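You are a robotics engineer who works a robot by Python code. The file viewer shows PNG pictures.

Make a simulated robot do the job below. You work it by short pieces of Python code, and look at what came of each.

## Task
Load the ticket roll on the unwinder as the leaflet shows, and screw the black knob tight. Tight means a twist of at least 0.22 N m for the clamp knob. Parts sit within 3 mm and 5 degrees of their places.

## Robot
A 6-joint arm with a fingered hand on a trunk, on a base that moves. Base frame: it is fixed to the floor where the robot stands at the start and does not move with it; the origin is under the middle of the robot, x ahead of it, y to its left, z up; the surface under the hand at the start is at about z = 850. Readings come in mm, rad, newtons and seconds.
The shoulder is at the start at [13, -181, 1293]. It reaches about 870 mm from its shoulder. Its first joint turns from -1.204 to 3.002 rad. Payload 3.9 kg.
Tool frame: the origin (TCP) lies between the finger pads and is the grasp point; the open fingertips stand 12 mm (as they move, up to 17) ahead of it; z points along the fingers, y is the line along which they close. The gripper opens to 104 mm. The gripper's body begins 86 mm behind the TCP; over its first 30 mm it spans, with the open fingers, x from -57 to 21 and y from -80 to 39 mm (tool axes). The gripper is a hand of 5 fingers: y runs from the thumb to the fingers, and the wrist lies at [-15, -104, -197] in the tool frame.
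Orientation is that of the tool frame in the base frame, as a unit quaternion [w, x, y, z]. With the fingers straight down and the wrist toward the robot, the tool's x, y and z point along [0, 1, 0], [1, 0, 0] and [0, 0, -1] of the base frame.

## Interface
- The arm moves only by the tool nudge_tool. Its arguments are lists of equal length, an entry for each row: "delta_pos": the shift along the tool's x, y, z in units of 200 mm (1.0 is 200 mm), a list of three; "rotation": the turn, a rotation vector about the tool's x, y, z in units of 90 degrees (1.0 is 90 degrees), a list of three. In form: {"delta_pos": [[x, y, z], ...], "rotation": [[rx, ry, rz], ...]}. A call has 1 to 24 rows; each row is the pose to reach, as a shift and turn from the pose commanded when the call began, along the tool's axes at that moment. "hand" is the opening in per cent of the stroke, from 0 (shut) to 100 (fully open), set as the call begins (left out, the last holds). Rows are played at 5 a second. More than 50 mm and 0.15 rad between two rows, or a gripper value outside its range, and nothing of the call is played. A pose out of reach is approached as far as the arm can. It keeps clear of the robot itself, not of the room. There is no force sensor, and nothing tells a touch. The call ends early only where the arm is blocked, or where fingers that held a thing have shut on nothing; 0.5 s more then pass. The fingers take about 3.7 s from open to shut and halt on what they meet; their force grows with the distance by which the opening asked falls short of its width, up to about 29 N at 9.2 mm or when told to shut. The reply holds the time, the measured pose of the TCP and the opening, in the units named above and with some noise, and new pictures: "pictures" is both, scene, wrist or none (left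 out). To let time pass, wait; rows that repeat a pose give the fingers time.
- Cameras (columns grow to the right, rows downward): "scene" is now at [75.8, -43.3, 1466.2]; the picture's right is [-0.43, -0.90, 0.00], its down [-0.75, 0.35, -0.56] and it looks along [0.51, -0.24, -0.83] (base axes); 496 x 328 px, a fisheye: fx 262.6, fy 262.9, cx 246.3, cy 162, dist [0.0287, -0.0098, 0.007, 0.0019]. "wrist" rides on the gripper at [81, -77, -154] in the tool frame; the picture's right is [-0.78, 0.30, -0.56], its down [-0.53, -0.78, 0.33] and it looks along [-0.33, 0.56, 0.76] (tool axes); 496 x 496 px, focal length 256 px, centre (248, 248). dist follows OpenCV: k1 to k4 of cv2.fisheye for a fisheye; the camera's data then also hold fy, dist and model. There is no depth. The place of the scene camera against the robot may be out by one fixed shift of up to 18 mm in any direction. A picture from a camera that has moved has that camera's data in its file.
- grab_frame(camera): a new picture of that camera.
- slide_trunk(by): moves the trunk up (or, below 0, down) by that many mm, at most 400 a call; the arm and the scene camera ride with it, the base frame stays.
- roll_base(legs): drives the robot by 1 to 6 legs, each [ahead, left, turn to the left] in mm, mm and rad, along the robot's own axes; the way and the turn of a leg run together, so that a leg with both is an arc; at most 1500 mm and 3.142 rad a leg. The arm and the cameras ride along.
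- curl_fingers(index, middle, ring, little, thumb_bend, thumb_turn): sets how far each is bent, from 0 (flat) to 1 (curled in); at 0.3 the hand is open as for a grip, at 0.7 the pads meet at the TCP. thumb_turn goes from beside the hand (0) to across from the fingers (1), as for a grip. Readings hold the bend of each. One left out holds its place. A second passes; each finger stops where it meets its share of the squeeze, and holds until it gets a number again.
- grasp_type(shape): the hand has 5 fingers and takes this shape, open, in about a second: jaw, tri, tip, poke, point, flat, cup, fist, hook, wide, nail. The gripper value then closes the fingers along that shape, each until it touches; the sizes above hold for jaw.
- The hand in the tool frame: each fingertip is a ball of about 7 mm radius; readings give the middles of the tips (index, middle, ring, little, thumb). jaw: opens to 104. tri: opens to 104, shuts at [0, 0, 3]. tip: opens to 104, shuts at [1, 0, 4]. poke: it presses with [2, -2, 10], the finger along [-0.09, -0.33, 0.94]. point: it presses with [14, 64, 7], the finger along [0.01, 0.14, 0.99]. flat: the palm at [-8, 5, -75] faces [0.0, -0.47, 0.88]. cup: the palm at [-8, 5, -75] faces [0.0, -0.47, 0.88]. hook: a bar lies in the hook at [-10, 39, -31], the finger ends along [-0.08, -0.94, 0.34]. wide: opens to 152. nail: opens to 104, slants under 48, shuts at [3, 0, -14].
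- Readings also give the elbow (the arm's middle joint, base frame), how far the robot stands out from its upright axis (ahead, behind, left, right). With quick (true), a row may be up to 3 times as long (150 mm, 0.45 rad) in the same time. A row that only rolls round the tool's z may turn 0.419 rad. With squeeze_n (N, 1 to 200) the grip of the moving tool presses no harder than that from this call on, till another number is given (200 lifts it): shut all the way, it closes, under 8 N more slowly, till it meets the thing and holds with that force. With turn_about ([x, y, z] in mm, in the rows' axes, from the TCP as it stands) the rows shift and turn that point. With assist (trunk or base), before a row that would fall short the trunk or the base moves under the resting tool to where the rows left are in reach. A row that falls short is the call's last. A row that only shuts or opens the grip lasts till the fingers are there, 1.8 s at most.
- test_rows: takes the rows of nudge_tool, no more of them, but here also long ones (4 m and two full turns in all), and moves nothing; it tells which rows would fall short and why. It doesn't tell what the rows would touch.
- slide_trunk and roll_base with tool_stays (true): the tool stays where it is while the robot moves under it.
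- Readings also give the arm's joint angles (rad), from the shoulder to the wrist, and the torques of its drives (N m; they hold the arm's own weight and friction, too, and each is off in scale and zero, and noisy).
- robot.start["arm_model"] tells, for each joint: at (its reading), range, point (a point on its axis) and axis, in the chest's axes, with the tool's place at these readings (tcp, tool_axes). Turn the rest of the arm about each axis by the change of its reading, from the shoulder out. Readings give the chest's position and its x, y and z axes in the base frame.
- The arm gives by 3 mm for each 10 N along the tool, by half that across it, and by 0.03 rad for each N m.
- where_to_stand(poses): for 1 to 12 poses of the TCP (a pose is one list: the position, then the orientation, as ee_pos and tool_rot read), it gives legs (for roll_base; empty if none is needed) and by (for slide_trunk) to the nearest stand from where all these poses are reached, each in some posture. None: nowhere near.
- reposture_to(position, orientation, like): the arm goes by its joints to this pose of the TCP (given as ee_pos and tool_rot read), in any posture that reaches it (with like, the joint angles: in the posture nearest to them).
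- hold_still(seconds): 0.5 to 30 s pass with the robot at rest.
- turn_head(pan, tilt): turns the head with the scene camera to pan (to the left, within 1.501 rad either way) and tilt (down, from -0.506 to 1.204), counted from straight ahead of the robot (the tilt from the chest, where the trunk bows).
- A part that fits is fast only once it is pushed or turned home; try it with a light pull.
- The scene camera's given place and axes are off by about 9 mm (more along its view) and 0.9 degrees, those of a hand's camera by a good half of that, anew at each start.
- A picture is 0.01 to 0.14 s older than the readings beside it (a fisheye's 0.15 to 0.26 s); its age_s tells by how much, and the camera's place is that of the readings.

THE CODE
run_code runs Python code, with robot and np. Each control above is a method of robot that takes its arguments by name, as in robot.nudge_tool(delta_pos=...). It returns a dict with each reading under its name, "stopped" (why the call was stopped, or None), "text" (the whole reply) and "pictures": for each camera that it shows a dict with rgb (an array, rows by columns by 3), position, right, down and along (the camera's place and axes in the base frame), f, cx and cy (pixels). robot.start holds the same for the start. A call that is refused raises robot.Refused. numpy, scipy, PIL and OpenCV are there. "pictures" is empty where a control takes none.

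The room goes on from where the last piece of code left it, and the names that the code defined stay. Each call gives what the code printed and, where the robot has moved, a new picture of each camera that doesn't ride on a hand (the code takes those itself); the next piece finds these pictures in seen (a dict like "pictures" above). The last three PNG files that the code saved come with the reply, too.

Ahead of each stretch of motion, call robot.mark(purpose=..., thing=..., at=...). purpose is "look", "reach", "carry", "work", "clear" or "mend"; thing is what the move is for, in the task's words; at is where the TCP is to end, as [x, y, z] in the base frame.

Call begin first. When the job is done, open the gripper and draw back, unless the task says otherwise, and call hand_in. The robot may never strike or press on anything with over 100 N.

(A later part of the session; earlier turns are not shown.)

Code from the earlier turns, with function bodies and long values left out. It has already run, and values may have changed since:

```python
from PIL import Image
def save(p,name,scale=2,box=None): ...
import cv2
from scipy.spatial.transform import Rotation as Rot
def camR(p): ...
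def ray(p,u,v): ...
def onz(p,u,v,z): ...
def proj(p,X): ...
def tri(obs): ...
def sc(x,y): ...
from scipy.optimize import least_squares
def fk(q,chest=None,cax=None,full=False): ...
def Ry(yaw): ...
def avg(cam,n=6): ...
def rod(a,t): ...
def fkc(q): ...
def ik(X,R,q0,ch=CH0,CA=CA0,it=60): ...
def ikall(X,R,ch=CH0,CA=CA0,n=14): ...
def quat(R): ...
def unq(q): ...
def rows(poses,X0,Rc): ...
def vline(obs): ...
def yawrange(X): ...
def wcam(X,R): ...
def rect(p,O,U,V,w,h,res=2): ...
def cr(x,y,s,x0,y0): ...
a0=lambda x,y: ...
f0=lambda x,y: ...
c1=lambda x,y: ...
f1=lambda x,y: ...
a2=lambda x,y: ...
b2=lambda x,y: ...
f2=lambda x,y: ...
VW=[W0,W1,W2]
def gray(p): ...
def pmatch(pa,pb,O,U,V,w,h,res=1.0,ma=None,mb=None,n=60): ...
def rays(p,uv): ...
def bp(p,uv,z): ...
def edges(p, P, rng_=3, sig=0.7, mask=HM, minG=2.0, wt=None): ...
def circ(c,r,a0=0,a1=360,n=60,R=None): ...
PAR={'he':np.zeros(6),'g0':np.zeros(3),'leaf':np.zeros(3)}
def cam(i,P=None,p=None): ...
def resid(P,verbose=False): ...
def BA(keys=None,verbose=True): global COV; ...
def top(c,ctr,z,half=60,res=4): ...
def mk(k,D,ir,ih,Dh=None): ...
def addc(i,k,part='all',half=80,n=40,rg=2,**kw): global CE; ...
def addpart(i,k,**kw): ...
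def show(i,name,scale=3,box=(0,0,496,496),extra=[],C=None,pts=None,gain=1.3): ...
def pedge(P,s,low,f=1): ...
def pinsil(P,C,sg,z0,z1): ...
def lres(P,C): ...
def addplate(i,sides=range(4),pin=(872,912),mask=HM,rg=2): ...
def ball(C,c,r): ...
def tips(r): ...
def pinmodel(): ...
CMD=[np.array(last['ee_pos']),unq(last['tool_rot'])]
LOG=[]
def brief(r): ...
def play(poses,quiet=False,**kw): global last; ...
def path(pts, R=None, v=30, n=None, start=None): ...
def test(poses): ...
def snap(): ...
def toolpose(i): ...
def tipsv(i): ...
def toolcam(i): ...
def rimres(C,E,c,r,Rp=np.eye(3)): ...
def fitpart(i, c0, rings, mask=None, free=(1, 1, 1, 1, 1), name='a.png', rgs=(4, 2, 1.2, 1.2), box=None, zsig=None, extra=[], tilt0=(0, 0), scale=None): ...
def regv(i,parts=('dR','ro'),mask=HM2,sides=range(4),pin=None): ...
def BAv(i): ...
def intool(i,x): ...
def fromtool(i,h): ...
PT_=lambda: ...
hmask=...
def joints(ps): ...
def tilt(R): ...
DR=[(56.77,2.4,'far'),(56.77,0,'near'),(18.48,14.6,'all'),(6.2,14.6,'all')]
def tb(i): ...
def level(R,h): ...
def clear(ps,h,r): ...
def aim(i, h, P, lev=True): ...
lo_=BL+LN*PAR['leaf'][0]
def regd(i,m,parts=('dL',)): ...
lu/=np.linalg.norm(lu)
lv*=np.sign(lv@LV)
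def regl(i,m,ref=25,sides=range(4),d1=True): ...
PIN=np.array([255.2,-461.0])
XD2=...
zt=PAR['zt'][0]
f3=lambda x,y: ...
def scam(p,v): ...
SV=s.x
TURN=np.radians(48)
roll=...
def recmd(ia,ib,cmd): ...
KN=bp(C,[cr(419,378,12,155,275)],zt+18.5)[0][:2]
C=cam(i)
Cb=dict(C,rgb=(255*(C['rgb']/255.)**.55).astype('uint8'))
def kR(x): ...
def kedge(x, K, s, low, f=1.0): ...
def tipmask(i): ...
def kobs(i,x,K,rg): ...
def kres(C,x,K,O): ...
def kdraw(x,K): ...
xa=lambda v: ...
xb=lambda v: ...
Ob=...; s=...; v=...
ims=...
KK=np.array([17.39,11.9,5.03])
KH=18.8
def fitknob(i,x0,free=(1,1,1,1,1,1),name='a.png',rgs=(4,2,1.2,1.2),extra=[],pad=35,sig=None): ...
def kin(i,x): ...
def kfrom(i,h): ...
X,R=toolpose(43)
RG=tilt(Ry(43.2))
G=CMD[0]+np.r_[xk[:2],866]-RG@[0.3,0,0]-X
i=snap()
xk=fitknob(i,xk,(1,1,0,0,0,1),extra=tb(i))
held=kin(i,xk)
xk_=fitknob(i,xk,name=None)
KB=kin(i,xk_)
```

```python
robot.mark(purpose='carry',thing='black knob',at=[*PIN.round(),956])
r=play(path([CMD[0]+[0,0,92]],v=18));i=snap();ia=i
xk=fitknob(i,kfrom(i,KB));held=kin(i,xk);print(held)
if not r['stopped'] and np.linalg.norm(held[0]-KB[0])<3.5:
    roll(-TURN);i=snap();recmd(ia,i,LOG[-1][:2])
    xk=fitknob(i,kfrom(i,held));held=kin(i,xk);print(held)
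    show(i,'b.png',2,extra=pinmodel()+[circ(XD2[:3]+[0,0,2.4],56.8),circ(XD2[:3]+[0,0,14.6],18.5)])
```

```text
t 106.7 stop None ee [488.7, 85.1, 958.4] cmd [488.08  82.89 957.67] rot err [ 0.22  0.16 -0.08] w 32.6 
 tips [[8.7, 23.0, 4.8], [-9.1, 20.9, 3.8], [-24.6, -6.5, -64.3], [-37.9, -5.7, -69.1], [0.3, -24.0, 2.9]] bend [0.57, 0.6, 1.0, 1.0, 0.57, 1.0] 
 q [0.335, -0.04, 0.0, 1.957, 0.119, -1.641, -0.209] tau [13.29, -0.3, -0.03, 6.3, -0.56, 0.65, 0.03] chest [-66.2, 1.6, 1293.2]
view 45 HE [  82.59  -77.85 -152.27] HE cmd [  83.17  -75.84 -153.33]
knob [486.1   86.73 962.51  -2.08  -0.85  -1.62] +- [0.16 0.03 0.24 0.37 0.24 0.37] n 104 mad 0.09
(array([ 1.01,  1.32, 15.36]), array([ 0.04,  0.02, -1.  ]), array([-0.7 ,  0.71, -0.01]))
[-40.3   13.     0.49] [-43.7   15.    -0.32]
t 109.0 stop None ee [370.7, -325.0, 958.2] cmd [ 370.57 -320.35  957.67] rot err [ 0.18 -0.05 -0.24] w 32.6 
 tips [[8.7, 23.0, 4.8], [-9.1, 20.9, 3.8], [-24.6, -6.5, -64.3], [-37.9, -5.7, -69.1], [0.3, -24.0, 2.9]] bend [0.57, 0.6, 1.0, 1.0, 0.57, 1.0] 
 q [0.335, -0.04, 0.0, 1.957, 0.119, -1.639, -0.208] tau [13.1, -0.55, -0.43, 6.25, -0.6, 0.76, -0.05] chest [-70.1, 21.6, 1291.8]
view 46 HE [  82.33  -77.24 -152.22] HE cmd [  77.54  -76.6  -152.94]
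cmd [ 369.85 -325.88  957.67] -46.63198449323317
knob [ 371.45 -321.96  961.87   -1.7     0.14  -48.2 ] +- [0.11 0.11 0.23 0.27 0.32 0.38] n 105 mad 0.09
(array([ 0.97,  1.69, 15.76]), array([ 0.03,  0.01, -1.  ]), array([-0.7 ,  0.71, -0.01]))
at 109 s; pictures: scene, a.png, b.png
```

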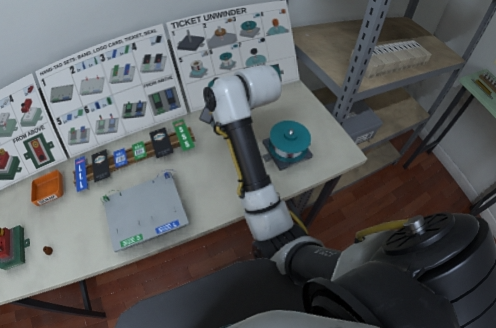

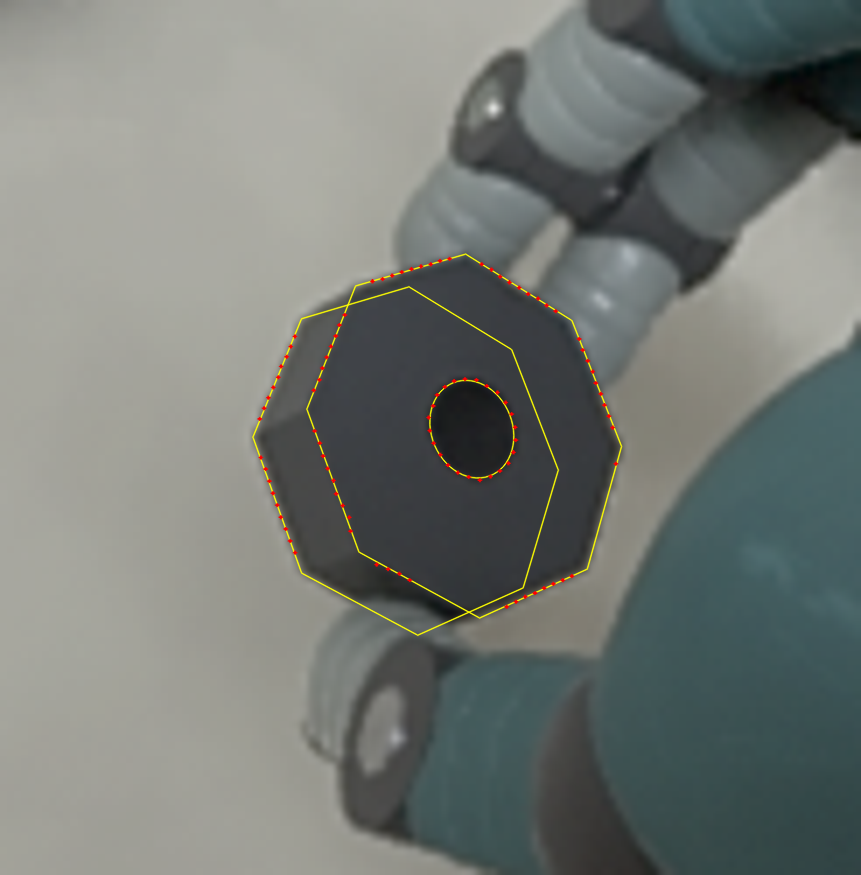

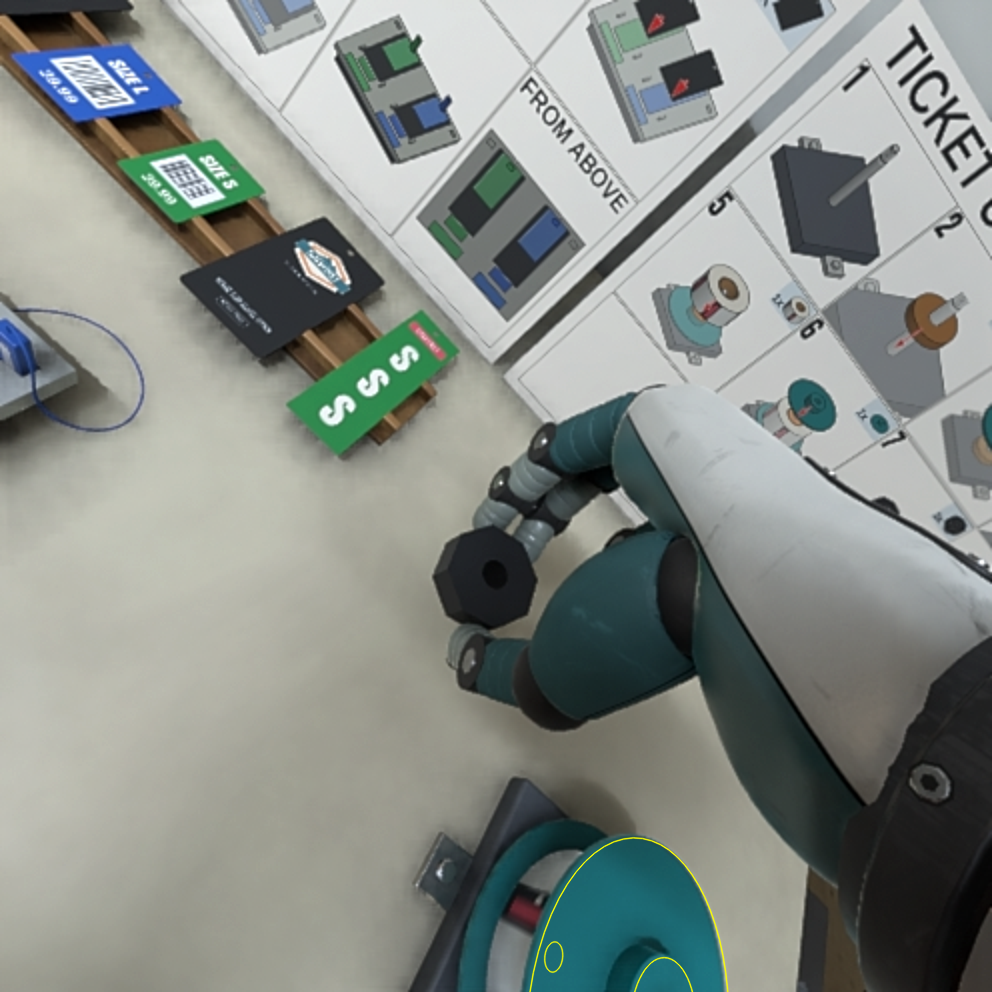

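```python
n_=np.array([.028,.013,-1]);held=(np.array([1.05,1.5,15.5]),n_/np.linalg.norm(n_),held[2])
Y0=58;RT=level(Ry(Y0),held);T=np.r_[PIN,PT_()+30]-RT@held[0];S=CMD[0].copy()
ps=path([[S[0]-30,S[1]-35,990],[T[0]+15,T[1]+15,998],T],RT,v=22)
print(len(ps),joints(ps)[-1],clear(ps,held,35))
if test(ps):
    play(ps);i=snap()
    xk=fitknob(i,kfrom(i,held),name=None);print(kin(i,xk))
    m=hmask(i,xk[:3]-[0,0,12],18,12)
    xd=fitpart(i,XD2[:3],DR,mask=m,extra=pinmodel());print(xd[:3]-XD2[:3])
    show(i,'b.png',2);save(avg('scene'),'c.png',10,(240,70,350,180))
```

```text
11 (array([ 0.41,  0.82,  0.  ,  1.67,  1.5 , -1.77, -1.02]), np.float64(0.0009976606030332046), array([ -54.67, -425.14, 1096.67]), array([ 216.18, -564.83, 1182.54])) 30.0
every row is in reach
t 111.6 stop None ee [254.6, -462.8, 987.5] cmd [ 255.56 -463.23  987.2 ] rot err [ 0.26 -0.27 -0.27] w 30.8 
 tips [[8.7, 23.0, 4.8], [-9.1, 20.9, 3.8], [-24.9, -5.5, -64.0], [-37.2, -6.1, -70.7], [-0.8, -24.5, 3.1]] bend [0.57, 0.6, 1.0, 1.0, 0.58, 1.0] 
 q [0.405, 0.819, 0.0, 1.695, 1.499, -1.766, -1.0] tau [12.17, 10.18, -0.12, 5.02, -0.08, 0.36, -0.01] chest [-70.2, 19.4, 1291.3]
view 47 HE [  78.5   -76.33 -152.69] HE cmd [  80.15  -77.11 -152.33]
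knob [ 255.06 -462.49  991.73    0.05   -1.71   11.8 ] +- [0.16 0.06 0.26 0.44 0.23 0.41] n 102 mad 0.1
(array([ 1.23,  1.32, 15.48]), array([ 0.05,  0.  , -1.  ]), array([-0.72,  0.7 , -0.04]))
fit [ 257.22 -461.54  916.17    0.11    0.33] +- [0.09 0.05 0.24 0.21 0.3 ] n [43, 50, 33, 5] mad 0.1
[ 2.54 -0.36  0.32]
at 112 s; pictures: scene, a.png, b.png, c.png
```

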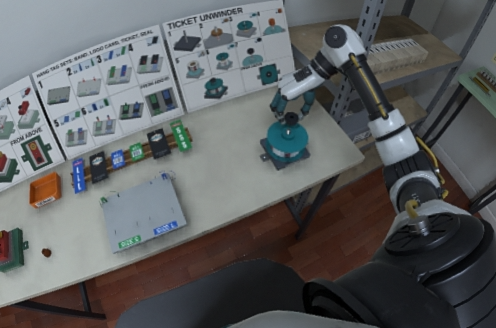

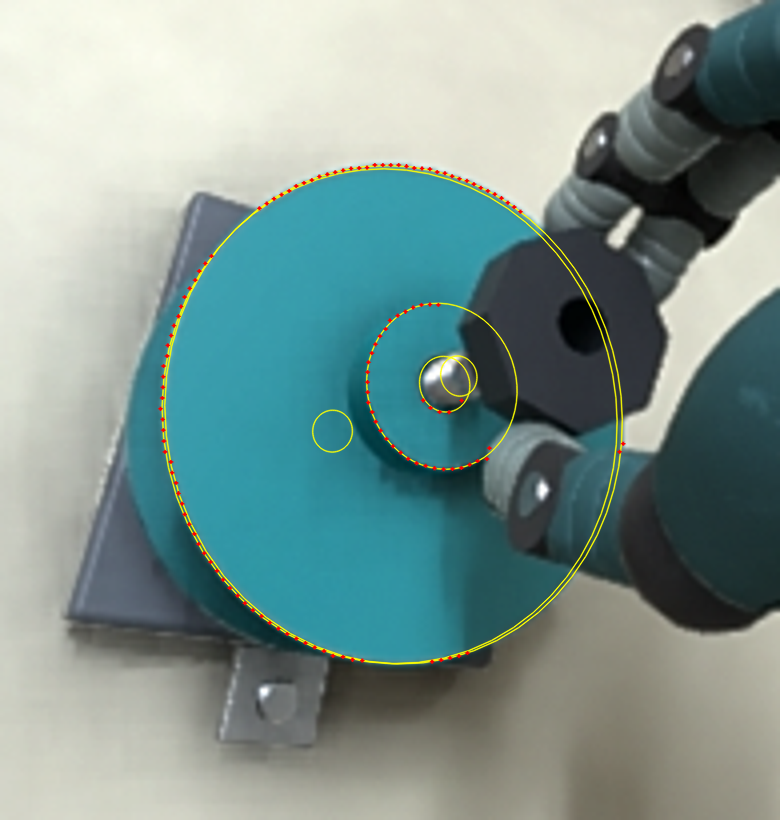

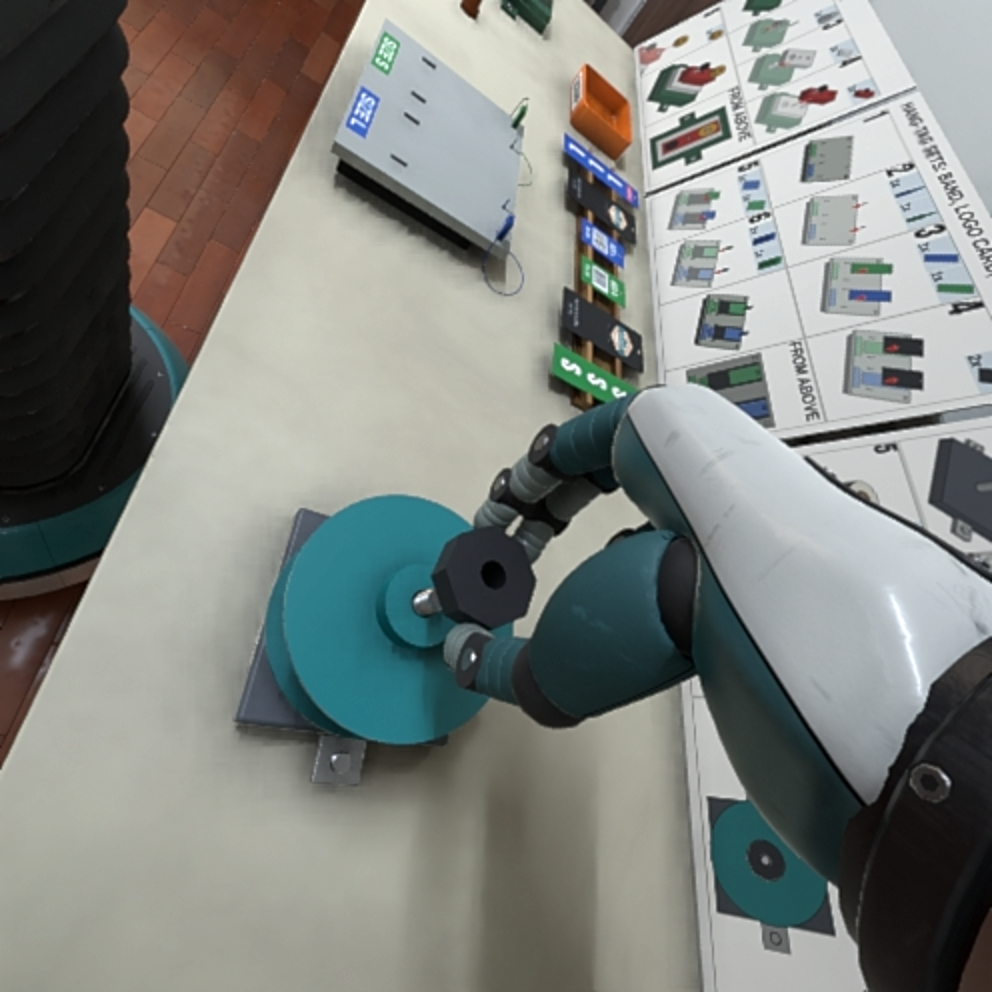

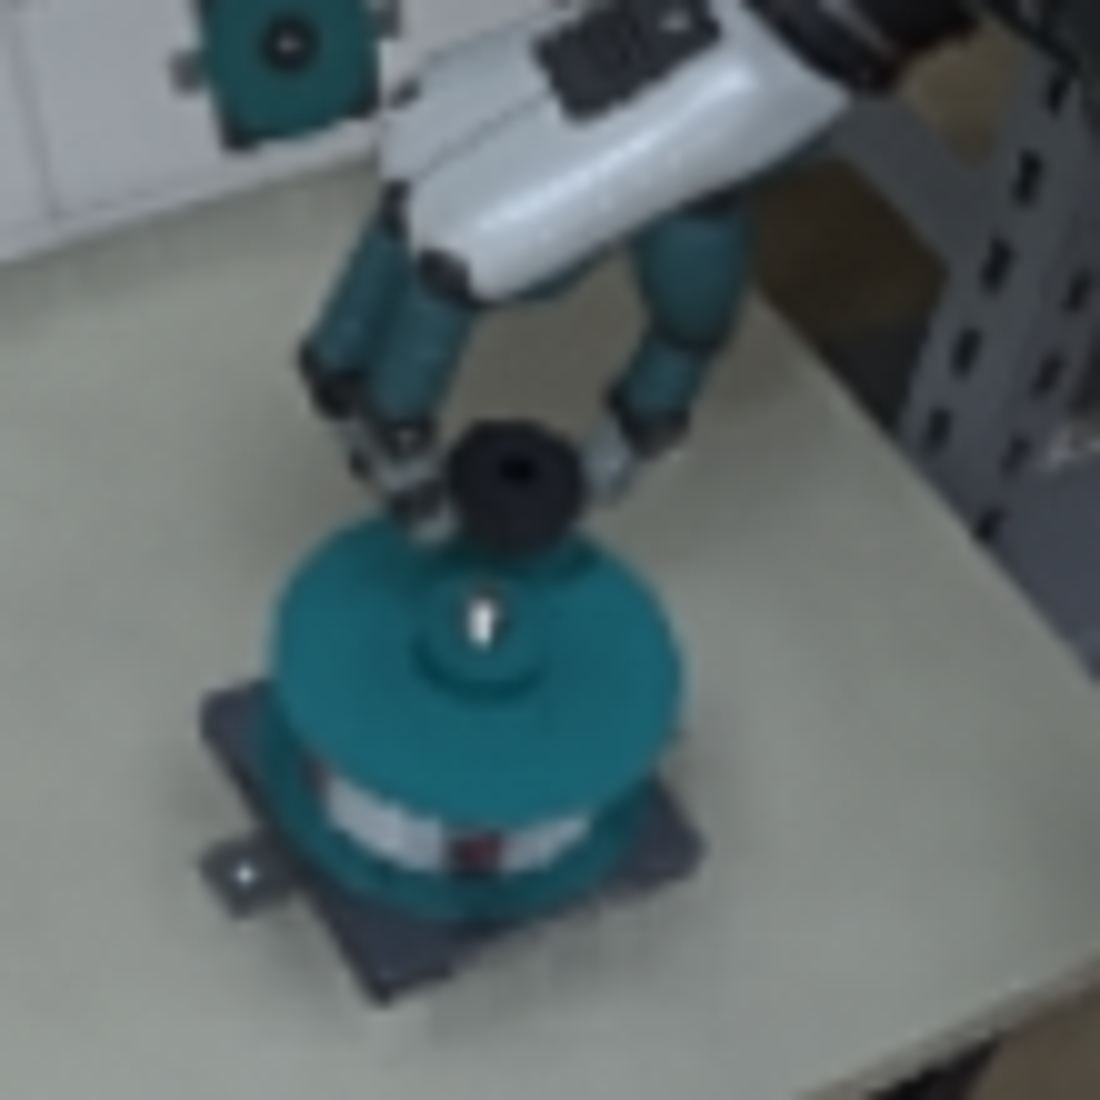

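```python
D2=np.array([254.7,-461.2,915.7])
def regk(i,xk,name=None):
    PAR['v%d'%i]=np.zeros(6) if xk is None else PAR['v%d'%i]
    m=hmask(i,xk[:3]-[0,0,12],18,12)
    xd=fitpart(i,D2+GUESS,DR[:3],mask=m,name=name,free=(1,1,1,0,0),rgs=(6,3,1.2,1.2));PAR['v%d'%i][:3]+=D2-xd[:3]
    print('shift',D2-xd[:3],'tool-cmd',toolpose(i)[0]-CMD[0]);return D2-xd[:3]
GUESS=np.array([2.5,-.4,.3])
sh=regk(i,xk);xk[:3]+=sh
PINL=np.array([255.1,-461.3])
pm=lambda:[circ(np.r_[PINL,941.8],4.1),circ(np.r_[PINL,930.3],4.9),circ(D2+[0,0,14.6],6.2)]
show(i,'b.png',16,(195,280,245,325),extra=pm())
xk=fitknob(i,xk,name=None);h=kin(i,xk);n_=np.array([.04,.008,-1]);held=(h[0],n_/np.linalg.norm(n_),h[2])
T1,RT=aim(i,held,np.r_[PINL,PT_()+3.5])
play(path([T1+[0,0,10],T1],RT,v=9));i=snap();xk=kfrom(i,held);xk[:3]+=regk(i,xk)
xk=fitknob(i,xk,extra=pm());h=kin(i,xk);print(h,'underside',xk[:3]-kR(xk)[:,2]*KH-np.r_[PINL,941.8])
Sk=avg('scene');save(Sk,'c.png',16,(255,100,320,165))
```

```text
fit [ 257.25 -461.55  916.27    0.      0.  ] +- [0.07 0.05 0.19] n [43, 50, 32] mad 0.1
shift [-2.55  0.35 -0.57] tool-cmd [-1.96 -1.16  0.57]
knob [ 252.54 -462.13  991.1     0.06   -1.81   11.79] +- [0.16 0.06 0.27 0.45 0.23 0.4 ] n 101 mad 0.11
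t 112.9 stop None ee [260.0, -461.7, 959.8] cmd [ 257.78 -462.37  960.15] rot err [ 0.24 -0.23 -0.15] w 30.6 
 tips [[8.7, 23.0, 4.8], [-9.1, 20.9, 3.8], [-24.9, -5.5, -64.0], [-37.2, -6.1, -70.7], [-0.5, -25.6, 2.3]] bend [0.57, 0.6, 1.0, 1.0, 0.58, 1.0] 
 q [0.401, 0.754, 0.0, 1.648, 1.419, -1.78, -1.042] tau [12.67, 10.14, -0.12, 4.75, -0.02, 0.39, -0.03] chest [-70.1, 19.7, 1291.3]
view 48 HE [  81.54  -76.75 -153.66] HE cmd [  80.38  -75.69 -152.83]
fit [ 256.41 -461.01  915.49    0.      0.  ] +- [0.07 0.06 0.2 ] n [38, 48, 25] mad 0.19
shift [-1.71 -0.19  0.21] tool-cmd [-1.03 -0.74  1.47]
knob [ 255.89 -461.39  965.4     0.32   -0.48   13.78] +- [0.16 0.05 0.26 0.46 0.25 0.41] n 103 mad 0.1
(array([ 0.96,  1.1 , 15.07]), array([ 0.05, -0.01, -1.  ]), array([-0.69,  0.72, -0.04])) underside [0.95 0.01 4.8 ]
at 113 s; pictures: scene, b.png, a.png, c.png
```

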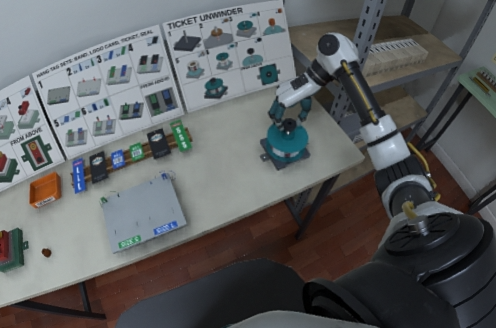

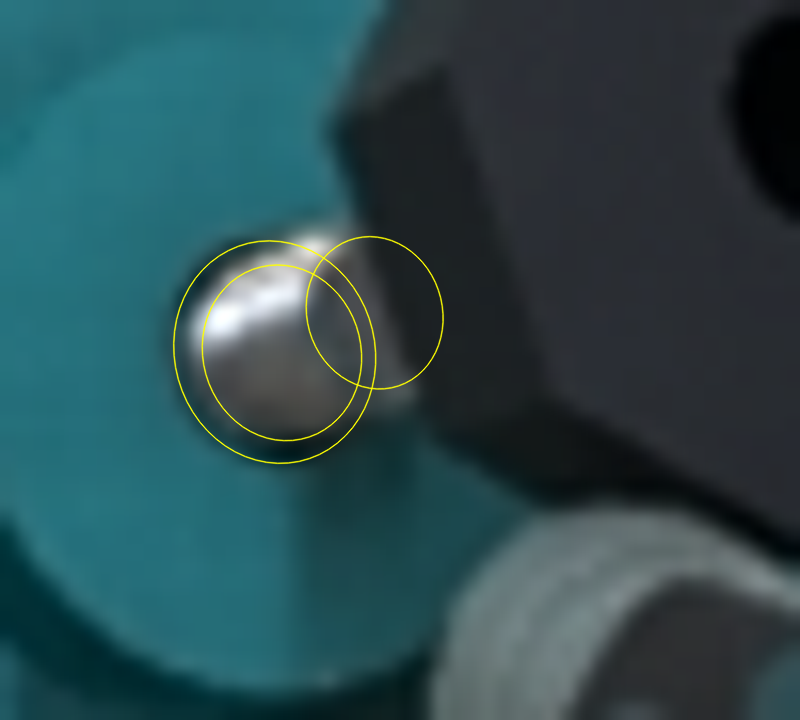

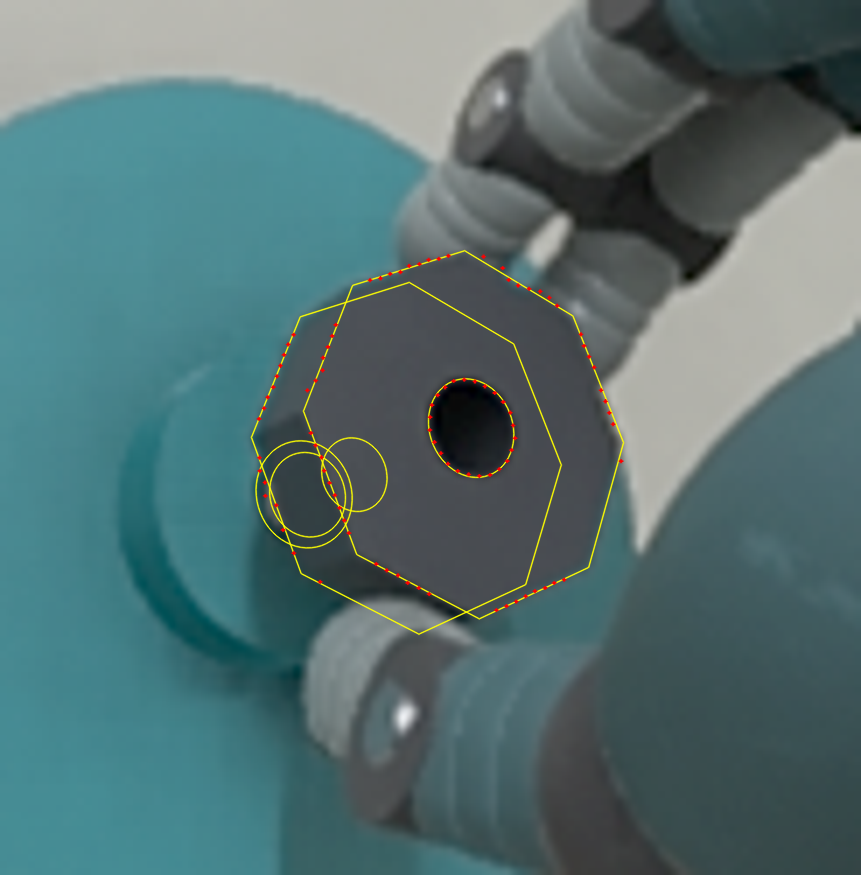

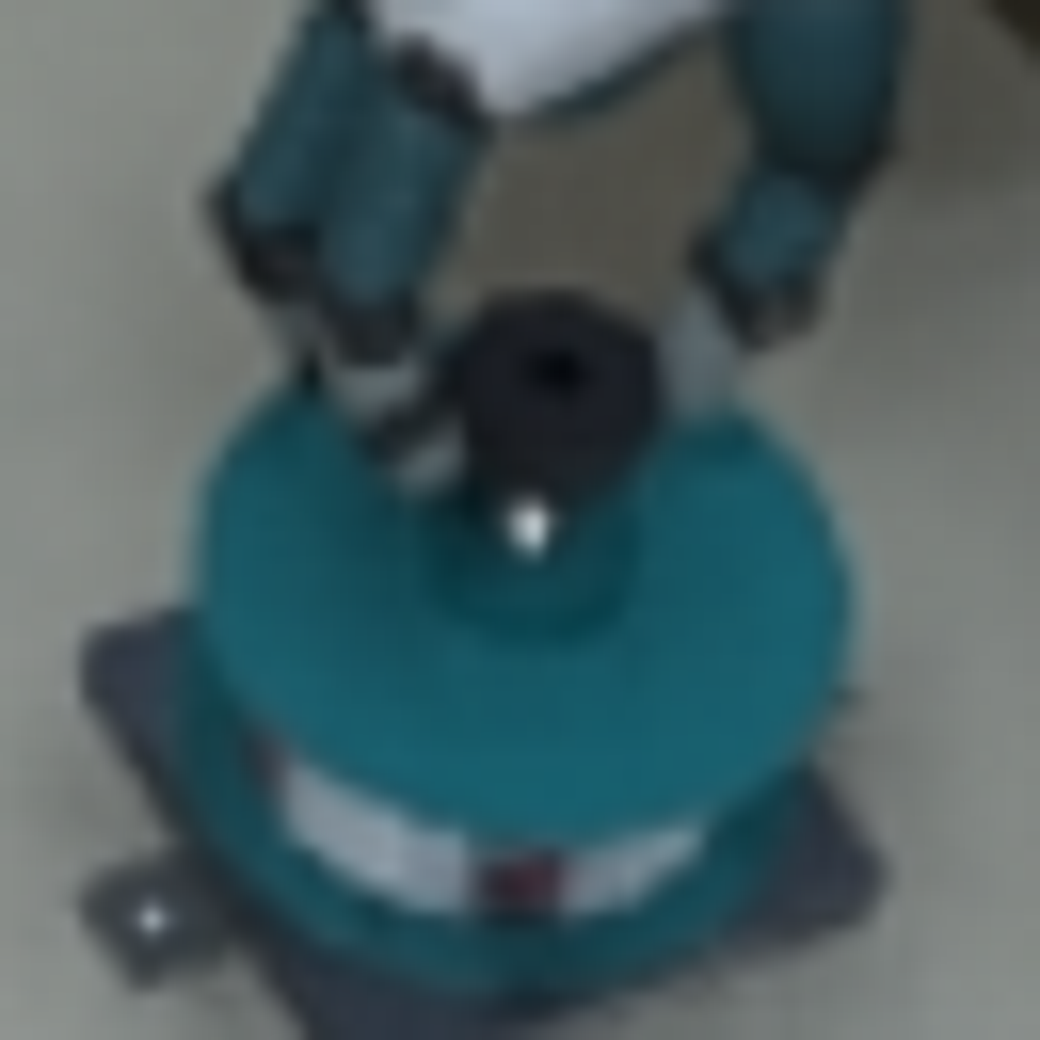

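```python
PINL=np.array([254.8,-461.2])
def scenechk(S,ztop):
    C=scam(S,SV);d=C['position']-D2;a=np.degrees(np.arctan2(d[1],d[0]));sh=np.zeros(2)
    arcs=[circ(D2+[0,0,1.5],56.8,a+75,a+135,20),circ(D2+[0,0,1.5],56.8,a-135,a-75,20),circ(D2,56.8,a-25,a+25,14)]
    for rg in(3,1.5,1.2):
        A=[];b=[]
        for P in arcs:
            uv=proj(C,P)+sh;E=edges(C,uv,rg,mask=None);t=np.gradient(uv,axis=0);t/=np.linalg.norm(t,axis=1)[:,None]
            for e in E:
                k=np.linalg.norm(uv-e,axis=1).argmin();n=np.array([t[k,1],-t[k,0]]);A.append(n);b.append(n@(e-uv[k]))
        A=np.array(A);b=np.array(b);sh+=least_squares(lambda s:A@s-b,[0,0],loss='cauchy',f_scale=.3).x
    p=proj(C,np.r_[PINL,ztop])[0]+sh;u0,v0=np.round(p).astype(int);g=gray(S)[v0-2:v0+3,u0-3:u0+4].astype(float);w=np.clip(np.median(g)-2-g,0,None)
    c=np.array([(w.sum(0)*np.arange(u0-3,u0+4)).sum(),(w.sum(1)*np.arange(v0-2,v0+3)).sum()])/w.sum()
    X=onz(C,*(c-sh),ztop);lat=np.array([-d[1],d[0]])/np.hypot(*d[:2]);print('shift',sh,'hole px off',c-p,'offset',X[:2]-PINL,'lateral',(X[:2]-PINL)@lat,'dir',lat)
scenechk(avg('scene',12),xk[2]);print(xk[:2]-PINL)
```

```text
shift [0.14 0.82] hole px off [-0.46 -0.52] offset [ 1.99 -0.53] lateral -1.4232686267605388 dir [-0.85 -0.52]
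[ 1.09 -0.19]
at 113 s; pictures: none, as the robot has not moved
```

```python
GUESS=np.array([2,0,0]);KLOG=[]
def look(x0=None,name='a.png',free=(1,1,1,1,1,1)):
    global xk,held,i
    i=snap();x=kfrom(i,held) if x0 is None else np.array(x0)+np.r_[GUESS,0,0,0]
    x[:3]+=regk(i,x);xk=fitknob(i,x,free,extra=pm()[2:]+tb(i),name=name,pad=45);held=kin(i,xk);X,R=toolpose(i)
    yaw=np.degrees(np.arctan2(R[1,1],R[0,1]));print('in tool',held[0],held[1],'top-pin',xk[:2]-PINL,'gap to hub',round(xk[2]-KH-D2[2]-14.6,2),'hand yaw',round(yaw,1),'knob-hand',round((xk[5]-yaw+22.5)%45-22.5,1))
    KLOG.append((i,yaw,X-CMD[0],xk.copy()))
held=h;T1=CMD[0]+[-1.3,-.05,-2.5]
play([(T1-[0,0,d],RT) for d in(0,1.5,3,4.5,6)]);look()
```

```text
t 114.4 stop None ee [259.7, -461.5, 950.2] cmd [ 256.48 -462.42  951.65] rot err [ 0.13 -0.2  -0.15] w 30.5 
 tips [[8.7, 23.0, 4.8], [-9.4, 21.2, 3.1], [-24.9, -5.5, -64.0], [-37.2, -6.1, -70.7], [-0.9, -23.8, 2.4]] bend [0.58, 0.6, 1.0, 1.0, 0.58, 1.0] 
 q [0.386, 0.749, 0.0, 1.641, 1.41, -1.766, -1.059] tau [11.31, 9.39, -0.28, 4.68, 0.05, -0.19, 0.02] chest [-70.0, 19.6, 1291.4]
view 49 HE [  81.86  -77.9  -153.45] HE cmd [  80.03  -75.8  -151.65]
fit [ 256.92 -461.48  915.21    0.      0.  ] +- [0.06 0.06 0.17] n [40, 49, 15] mad 0.12
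shift [-2.22  0.28  0.49] tool-cmd [-1.05 -0.49  0.74]
knob [ 254.95 -461.32  956.51    0.58   -0.27   13.09] +- [0.15 0.06 0.26 0.53 0.24 0.42] n 98 mad 0.1
in tool [ 0.71  1.23 14.72] [ 0.04 -0.01 -1.  ] top-pin [ 0.15 -0.12] gap to hub 7.41 hand yaw 57.8 knob-hand 0.3
at 114 s; pictures: scene, a.png
```

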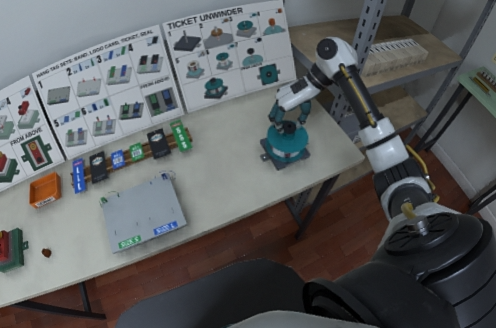

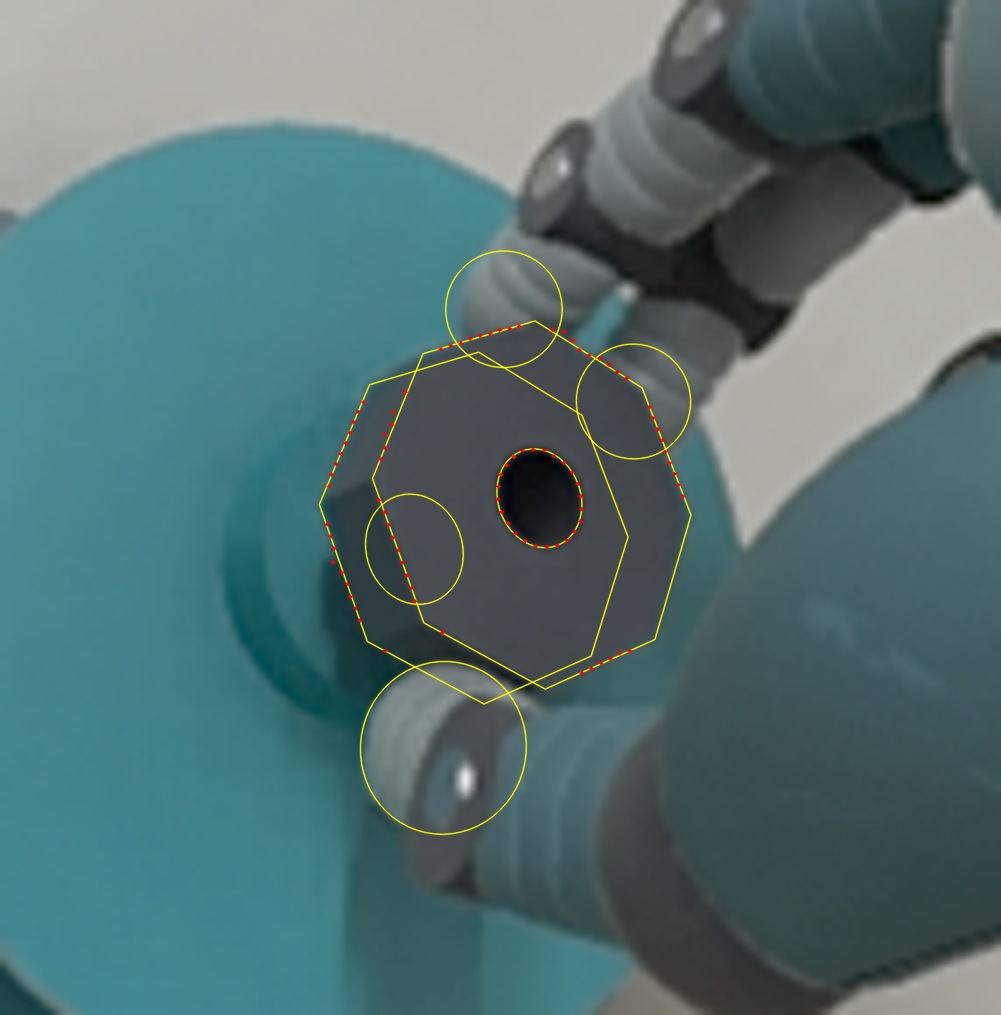

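```python
robot.mark(purpose='work',thing='black knob',at=[*PINL.round(),945])
RK=Rot.from_euler('z',-Y0,degrees=True).as_matrix()@RT
HK=np.array([.8,1.2,14.9])
OFY={58:[-1.05,-.5]}
def offy(y):
    k=sorted(OFY);return np.array([np.interp(y,k,[OFY[a][j] for a in k]) for j in(0,1)])
def kpose(y,z):
    R=Rot.from_euler('z',y,degrees=True).as_matrix()@RK;return np.r_[PINL-(R@HK)[:2]-offy(y),z],R
def turn(y0,y1,z0,z1,step=13,n=None):
    n=n or int(np.ceil(abs(y1-y0)/step))+1;u=np.arange(1,n+1)/n;s=.5*u+.5*(3*u**2-2*u**3)
    return [kpose(y0+(y1-y0)*a,z0+(z1-z0)*a) for a in s]
print(kpose(58,CMD[0][2])[0],CMD[0])
z=CMD[0][2]-1.8
ps=[kpose(58,z)]+turn(58,-20,z,z-.4,step=7)
if test(ps):
    play(ps);look()
```

```text
[ 256.39 -462.48  951.65] [ 256.48 -462.42  951.65]
every row is in reach
t 117.8 stop None ee [254.8, -461.4, 950.1] cmd [ 254.22 -461.6   949.45] rot err [ 0.19 -0.26 -0.19] w 31.2 
 tips [[7.8, 23.8, 3.8], [-9.4, 21.8, 3.1], [-24.9, -3.7, -64.9], [-36.9, -4.5, -70.9], [0.5, -24.9, 3.1]] bend [0.58, 0.59, 1.0, 1.0, 0.59, 1.0] 
 q [-0.04, 0.763, 0.0, 2.126, 0.588, -1.304, 0.435] tau [5.59, 7.42, -0.43, 5.11, 0.18, 0.09, 0.14] chest [-70.8, 19.9, 1292.0]
view 50 HE [  79.79  -77.81 -153.72] HE cmd [  79.76  -77.57 -154.46]
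fit [ 253.64 -462.21  916.68    0.      0.  ] +- [0.07 0.06 0.18] n [41, 49, 13] mad 0.11
shift [ 1.06  1.01 -0.98] tool-cmd [-0.85  0.72  1.71]
knob [ 255.3  -461.35  955.61    0.27   -0.86  -62.66] +- [0.09 0.16 0.28 0.28 0.4  0.45] n 102 mad 0.1
in tool [-0.25  2.13 14.36] [ 0.04 -0.01 -1.  ] top-pin [ 0.5  -0.15] gap to hub 6.51 hand yaw -20.3 knob-hand 2.6
at 118 s; pictures: scene, a.png
```

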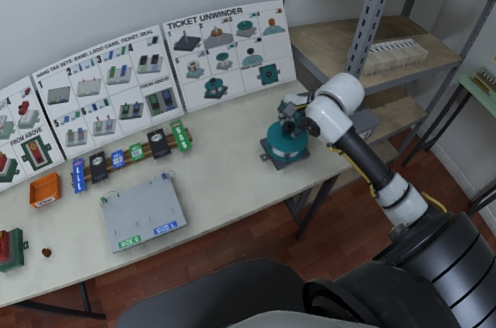

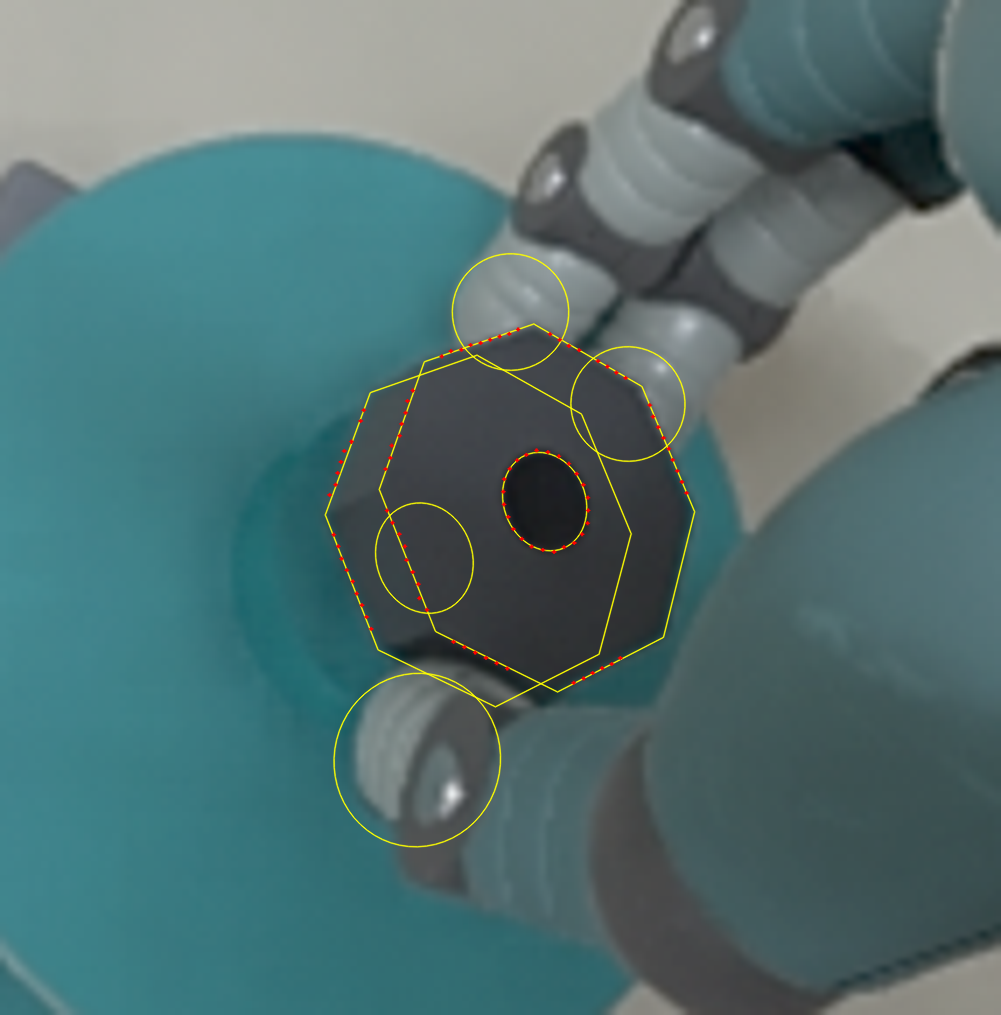

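```python
OFY[-20]=[-1.1,.8];HK=np.array([.6,1.4,14.7]);GUESS=np.array([-.5,-.5,.5]);z=CMD[0][2]
ps=turn(-20,-107,z,z-.2,step=10)
if test(ps):
    play(ps);look();show(i,'b.png',2)
for y0 in(68,73,78):
    test(turn(-107,y0,z,z))
```

```text
every row is in reach
t 120.2 stop None ee [254.6, -459.3, 949.0] cmd [ 255.17 -460.29  949.25] rot err [ 0.1  -0.01  0.11] w 31.7 
 tips [[7.8, 23.8, 3.8], [-9.3, 21.0, 2.7], [-24.9, -3.7, -64.9], [-36.9, -4.5, -70.9], [-0.8, -23.4, 3.1]] bend [0.58, 0.59, 1.0, 1.0, 0.58, 1.0] 
 q [0.34, 0.07, 0.0, 1.756, -0.628, -1.937, 1.264] tau [13.18, 0.36, 0.01, 5.5, -0.6, 0.51, 0.12] chest [-70.1, 20.8, 1292.6]
view 51 HE [  81.76  -76.15 -152.82] HE cmd [  80.83  -76.81 -152.72]
fit [ 254.29 -459.91  914.85    0.      0.  ] +- [0.06 0.06 0.17] n [39, 49, 17] mad 0.12
shift [ 0.41 -1.29  0.85] tool-cmd [0.72 0.17 1.73]
knob [ 255.6  -461.12  956.06   -0.25   -0.74 -147.75] +- [0.15 0.1  0.28 0.42 0.26 0.48] n 95 mad 0.1
in tool [-0.29  1.05 13.72] [ 0.03 -0.   -1.  ] top-pin [0.8  0.08] gap to hub 6.96 hand yaw -107.0 knob-hand 4.3
every row is in reach
every row is in reach
would fall short: row 16 (row 16: joint 5 at its end (1 is at the shoulder); short by 1.0 mm and 2.862 rad; another posture of the arm reaches the last pose; with assist the robot looks for a place from which the rows are in reach)
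at 120 s; pictures: scene, a.png, b.png
```

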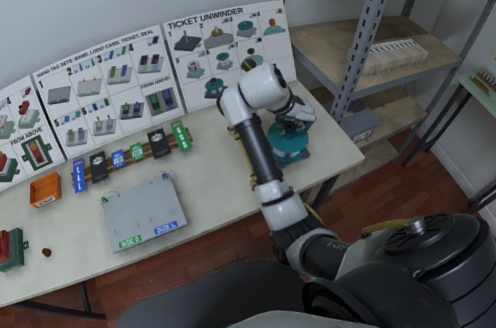

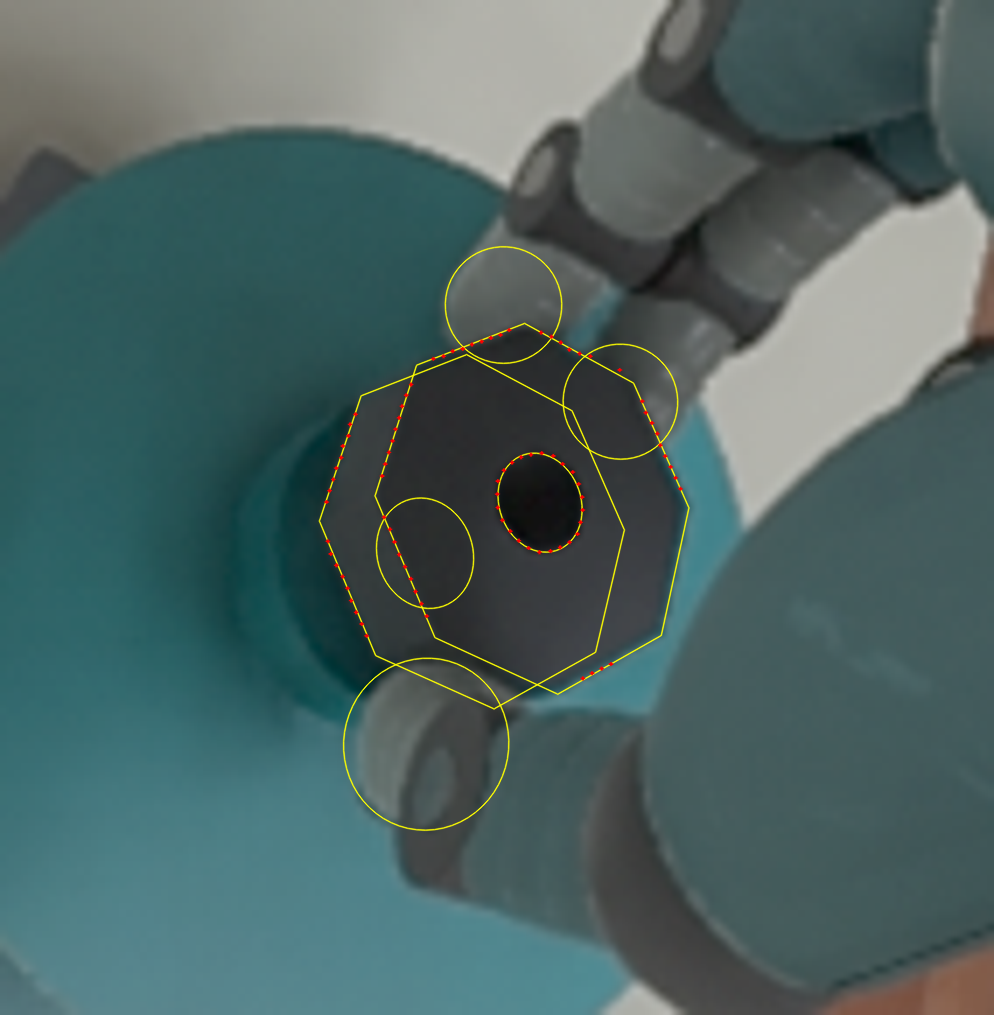

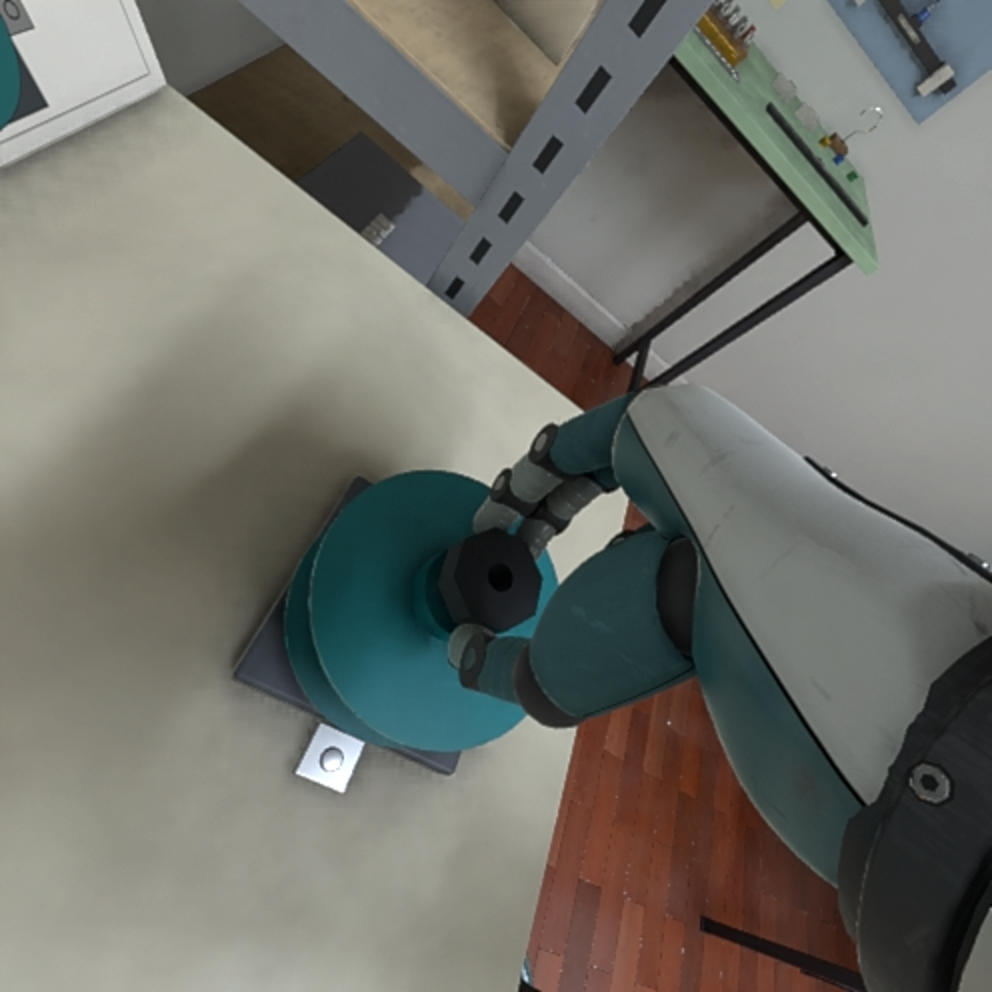

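```python
OFY[-107]=[.3,.2];OFY[58]=[-1.2,-.5];HK=np.array([.5,1.0,0]);RK0=RK.copy();RK=Ry(0)
YA,YB=71,-109;ycur=-107
zc=xk[2]-3.8
ps=turn(ycur,YA,CMD[0][2]+1.5,zc,step=16)
# blend the old slight tilt out on the way back
dR=Rot.from_matrix(RK.T@RK0).as_rotvec();ps=[(X,R@Rot.from_rotvec(dR*(1-(k+1)/len(ps))).as_matrix()) for k,(X,R) in enumerate(ps)]
if test(ps):
    play([tuple(CMD)]+ps,hand=46)
    GUESS=np.array([2,0,0]);x0=xk.copy();look(x0);print('knob moved by',xk-x0)
```

```text
every row is in reach
t 124.3 stop None ee [259.7, -459.6, 952.3] cmd [ 256.15 -461.81  952.26] rot err [ 0.66 -0.23  0.11] w 48.2 
 tips [[8.3, 30.2, 3.4], [-9.8, 31.2, 4.2], [-24.8, -7.7, -55.2], [-36.2, -8.6, -61.9], [-0.1, -31.6, 3.2]] bend [0.52, 0.51, 0.95, 0.96, 0.52, 1.0] 
 q [0.456, 0.696, 0.0, 1.576, 1.398, -1.913, -1.278] tau [13.26, 9.03, -0.2, 5.14, -0.09, 0.15, 0.06] chest [-69.3, 19.8, 1292.7]
view 52 HE [  82.17  -77.11 -151.65] HE cmd [  79.37  -75.87 -150.74]
fit [ 257.04 -460.39  914.63    0.      0.  ] +- [0.06 0.05 0.14] n [43, 48, 20] mad 0.11
shift [-2.34 -0.81  1.07] tool-cmd [-0.55  0.01  0.88]
knob [ 254.87 -461.52  955.9    -0.24   -0.11 -148.33] +- [0.14 0.08 0.24 0.3  0.25 0.39] n 117 mad 0.1
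in tool [ 0.7  -0.21 16.03] [ 0.    0.01 -1.  ] top-pin [ 0.07 -0.32] gap to hub 6.8 hand yaw 71.0 knob-hand 5.6
knob moved by [-0.72 -0.4  -0.16  0.    0.63 -0.58]
at 124 s; pictures: scene, a.png
```

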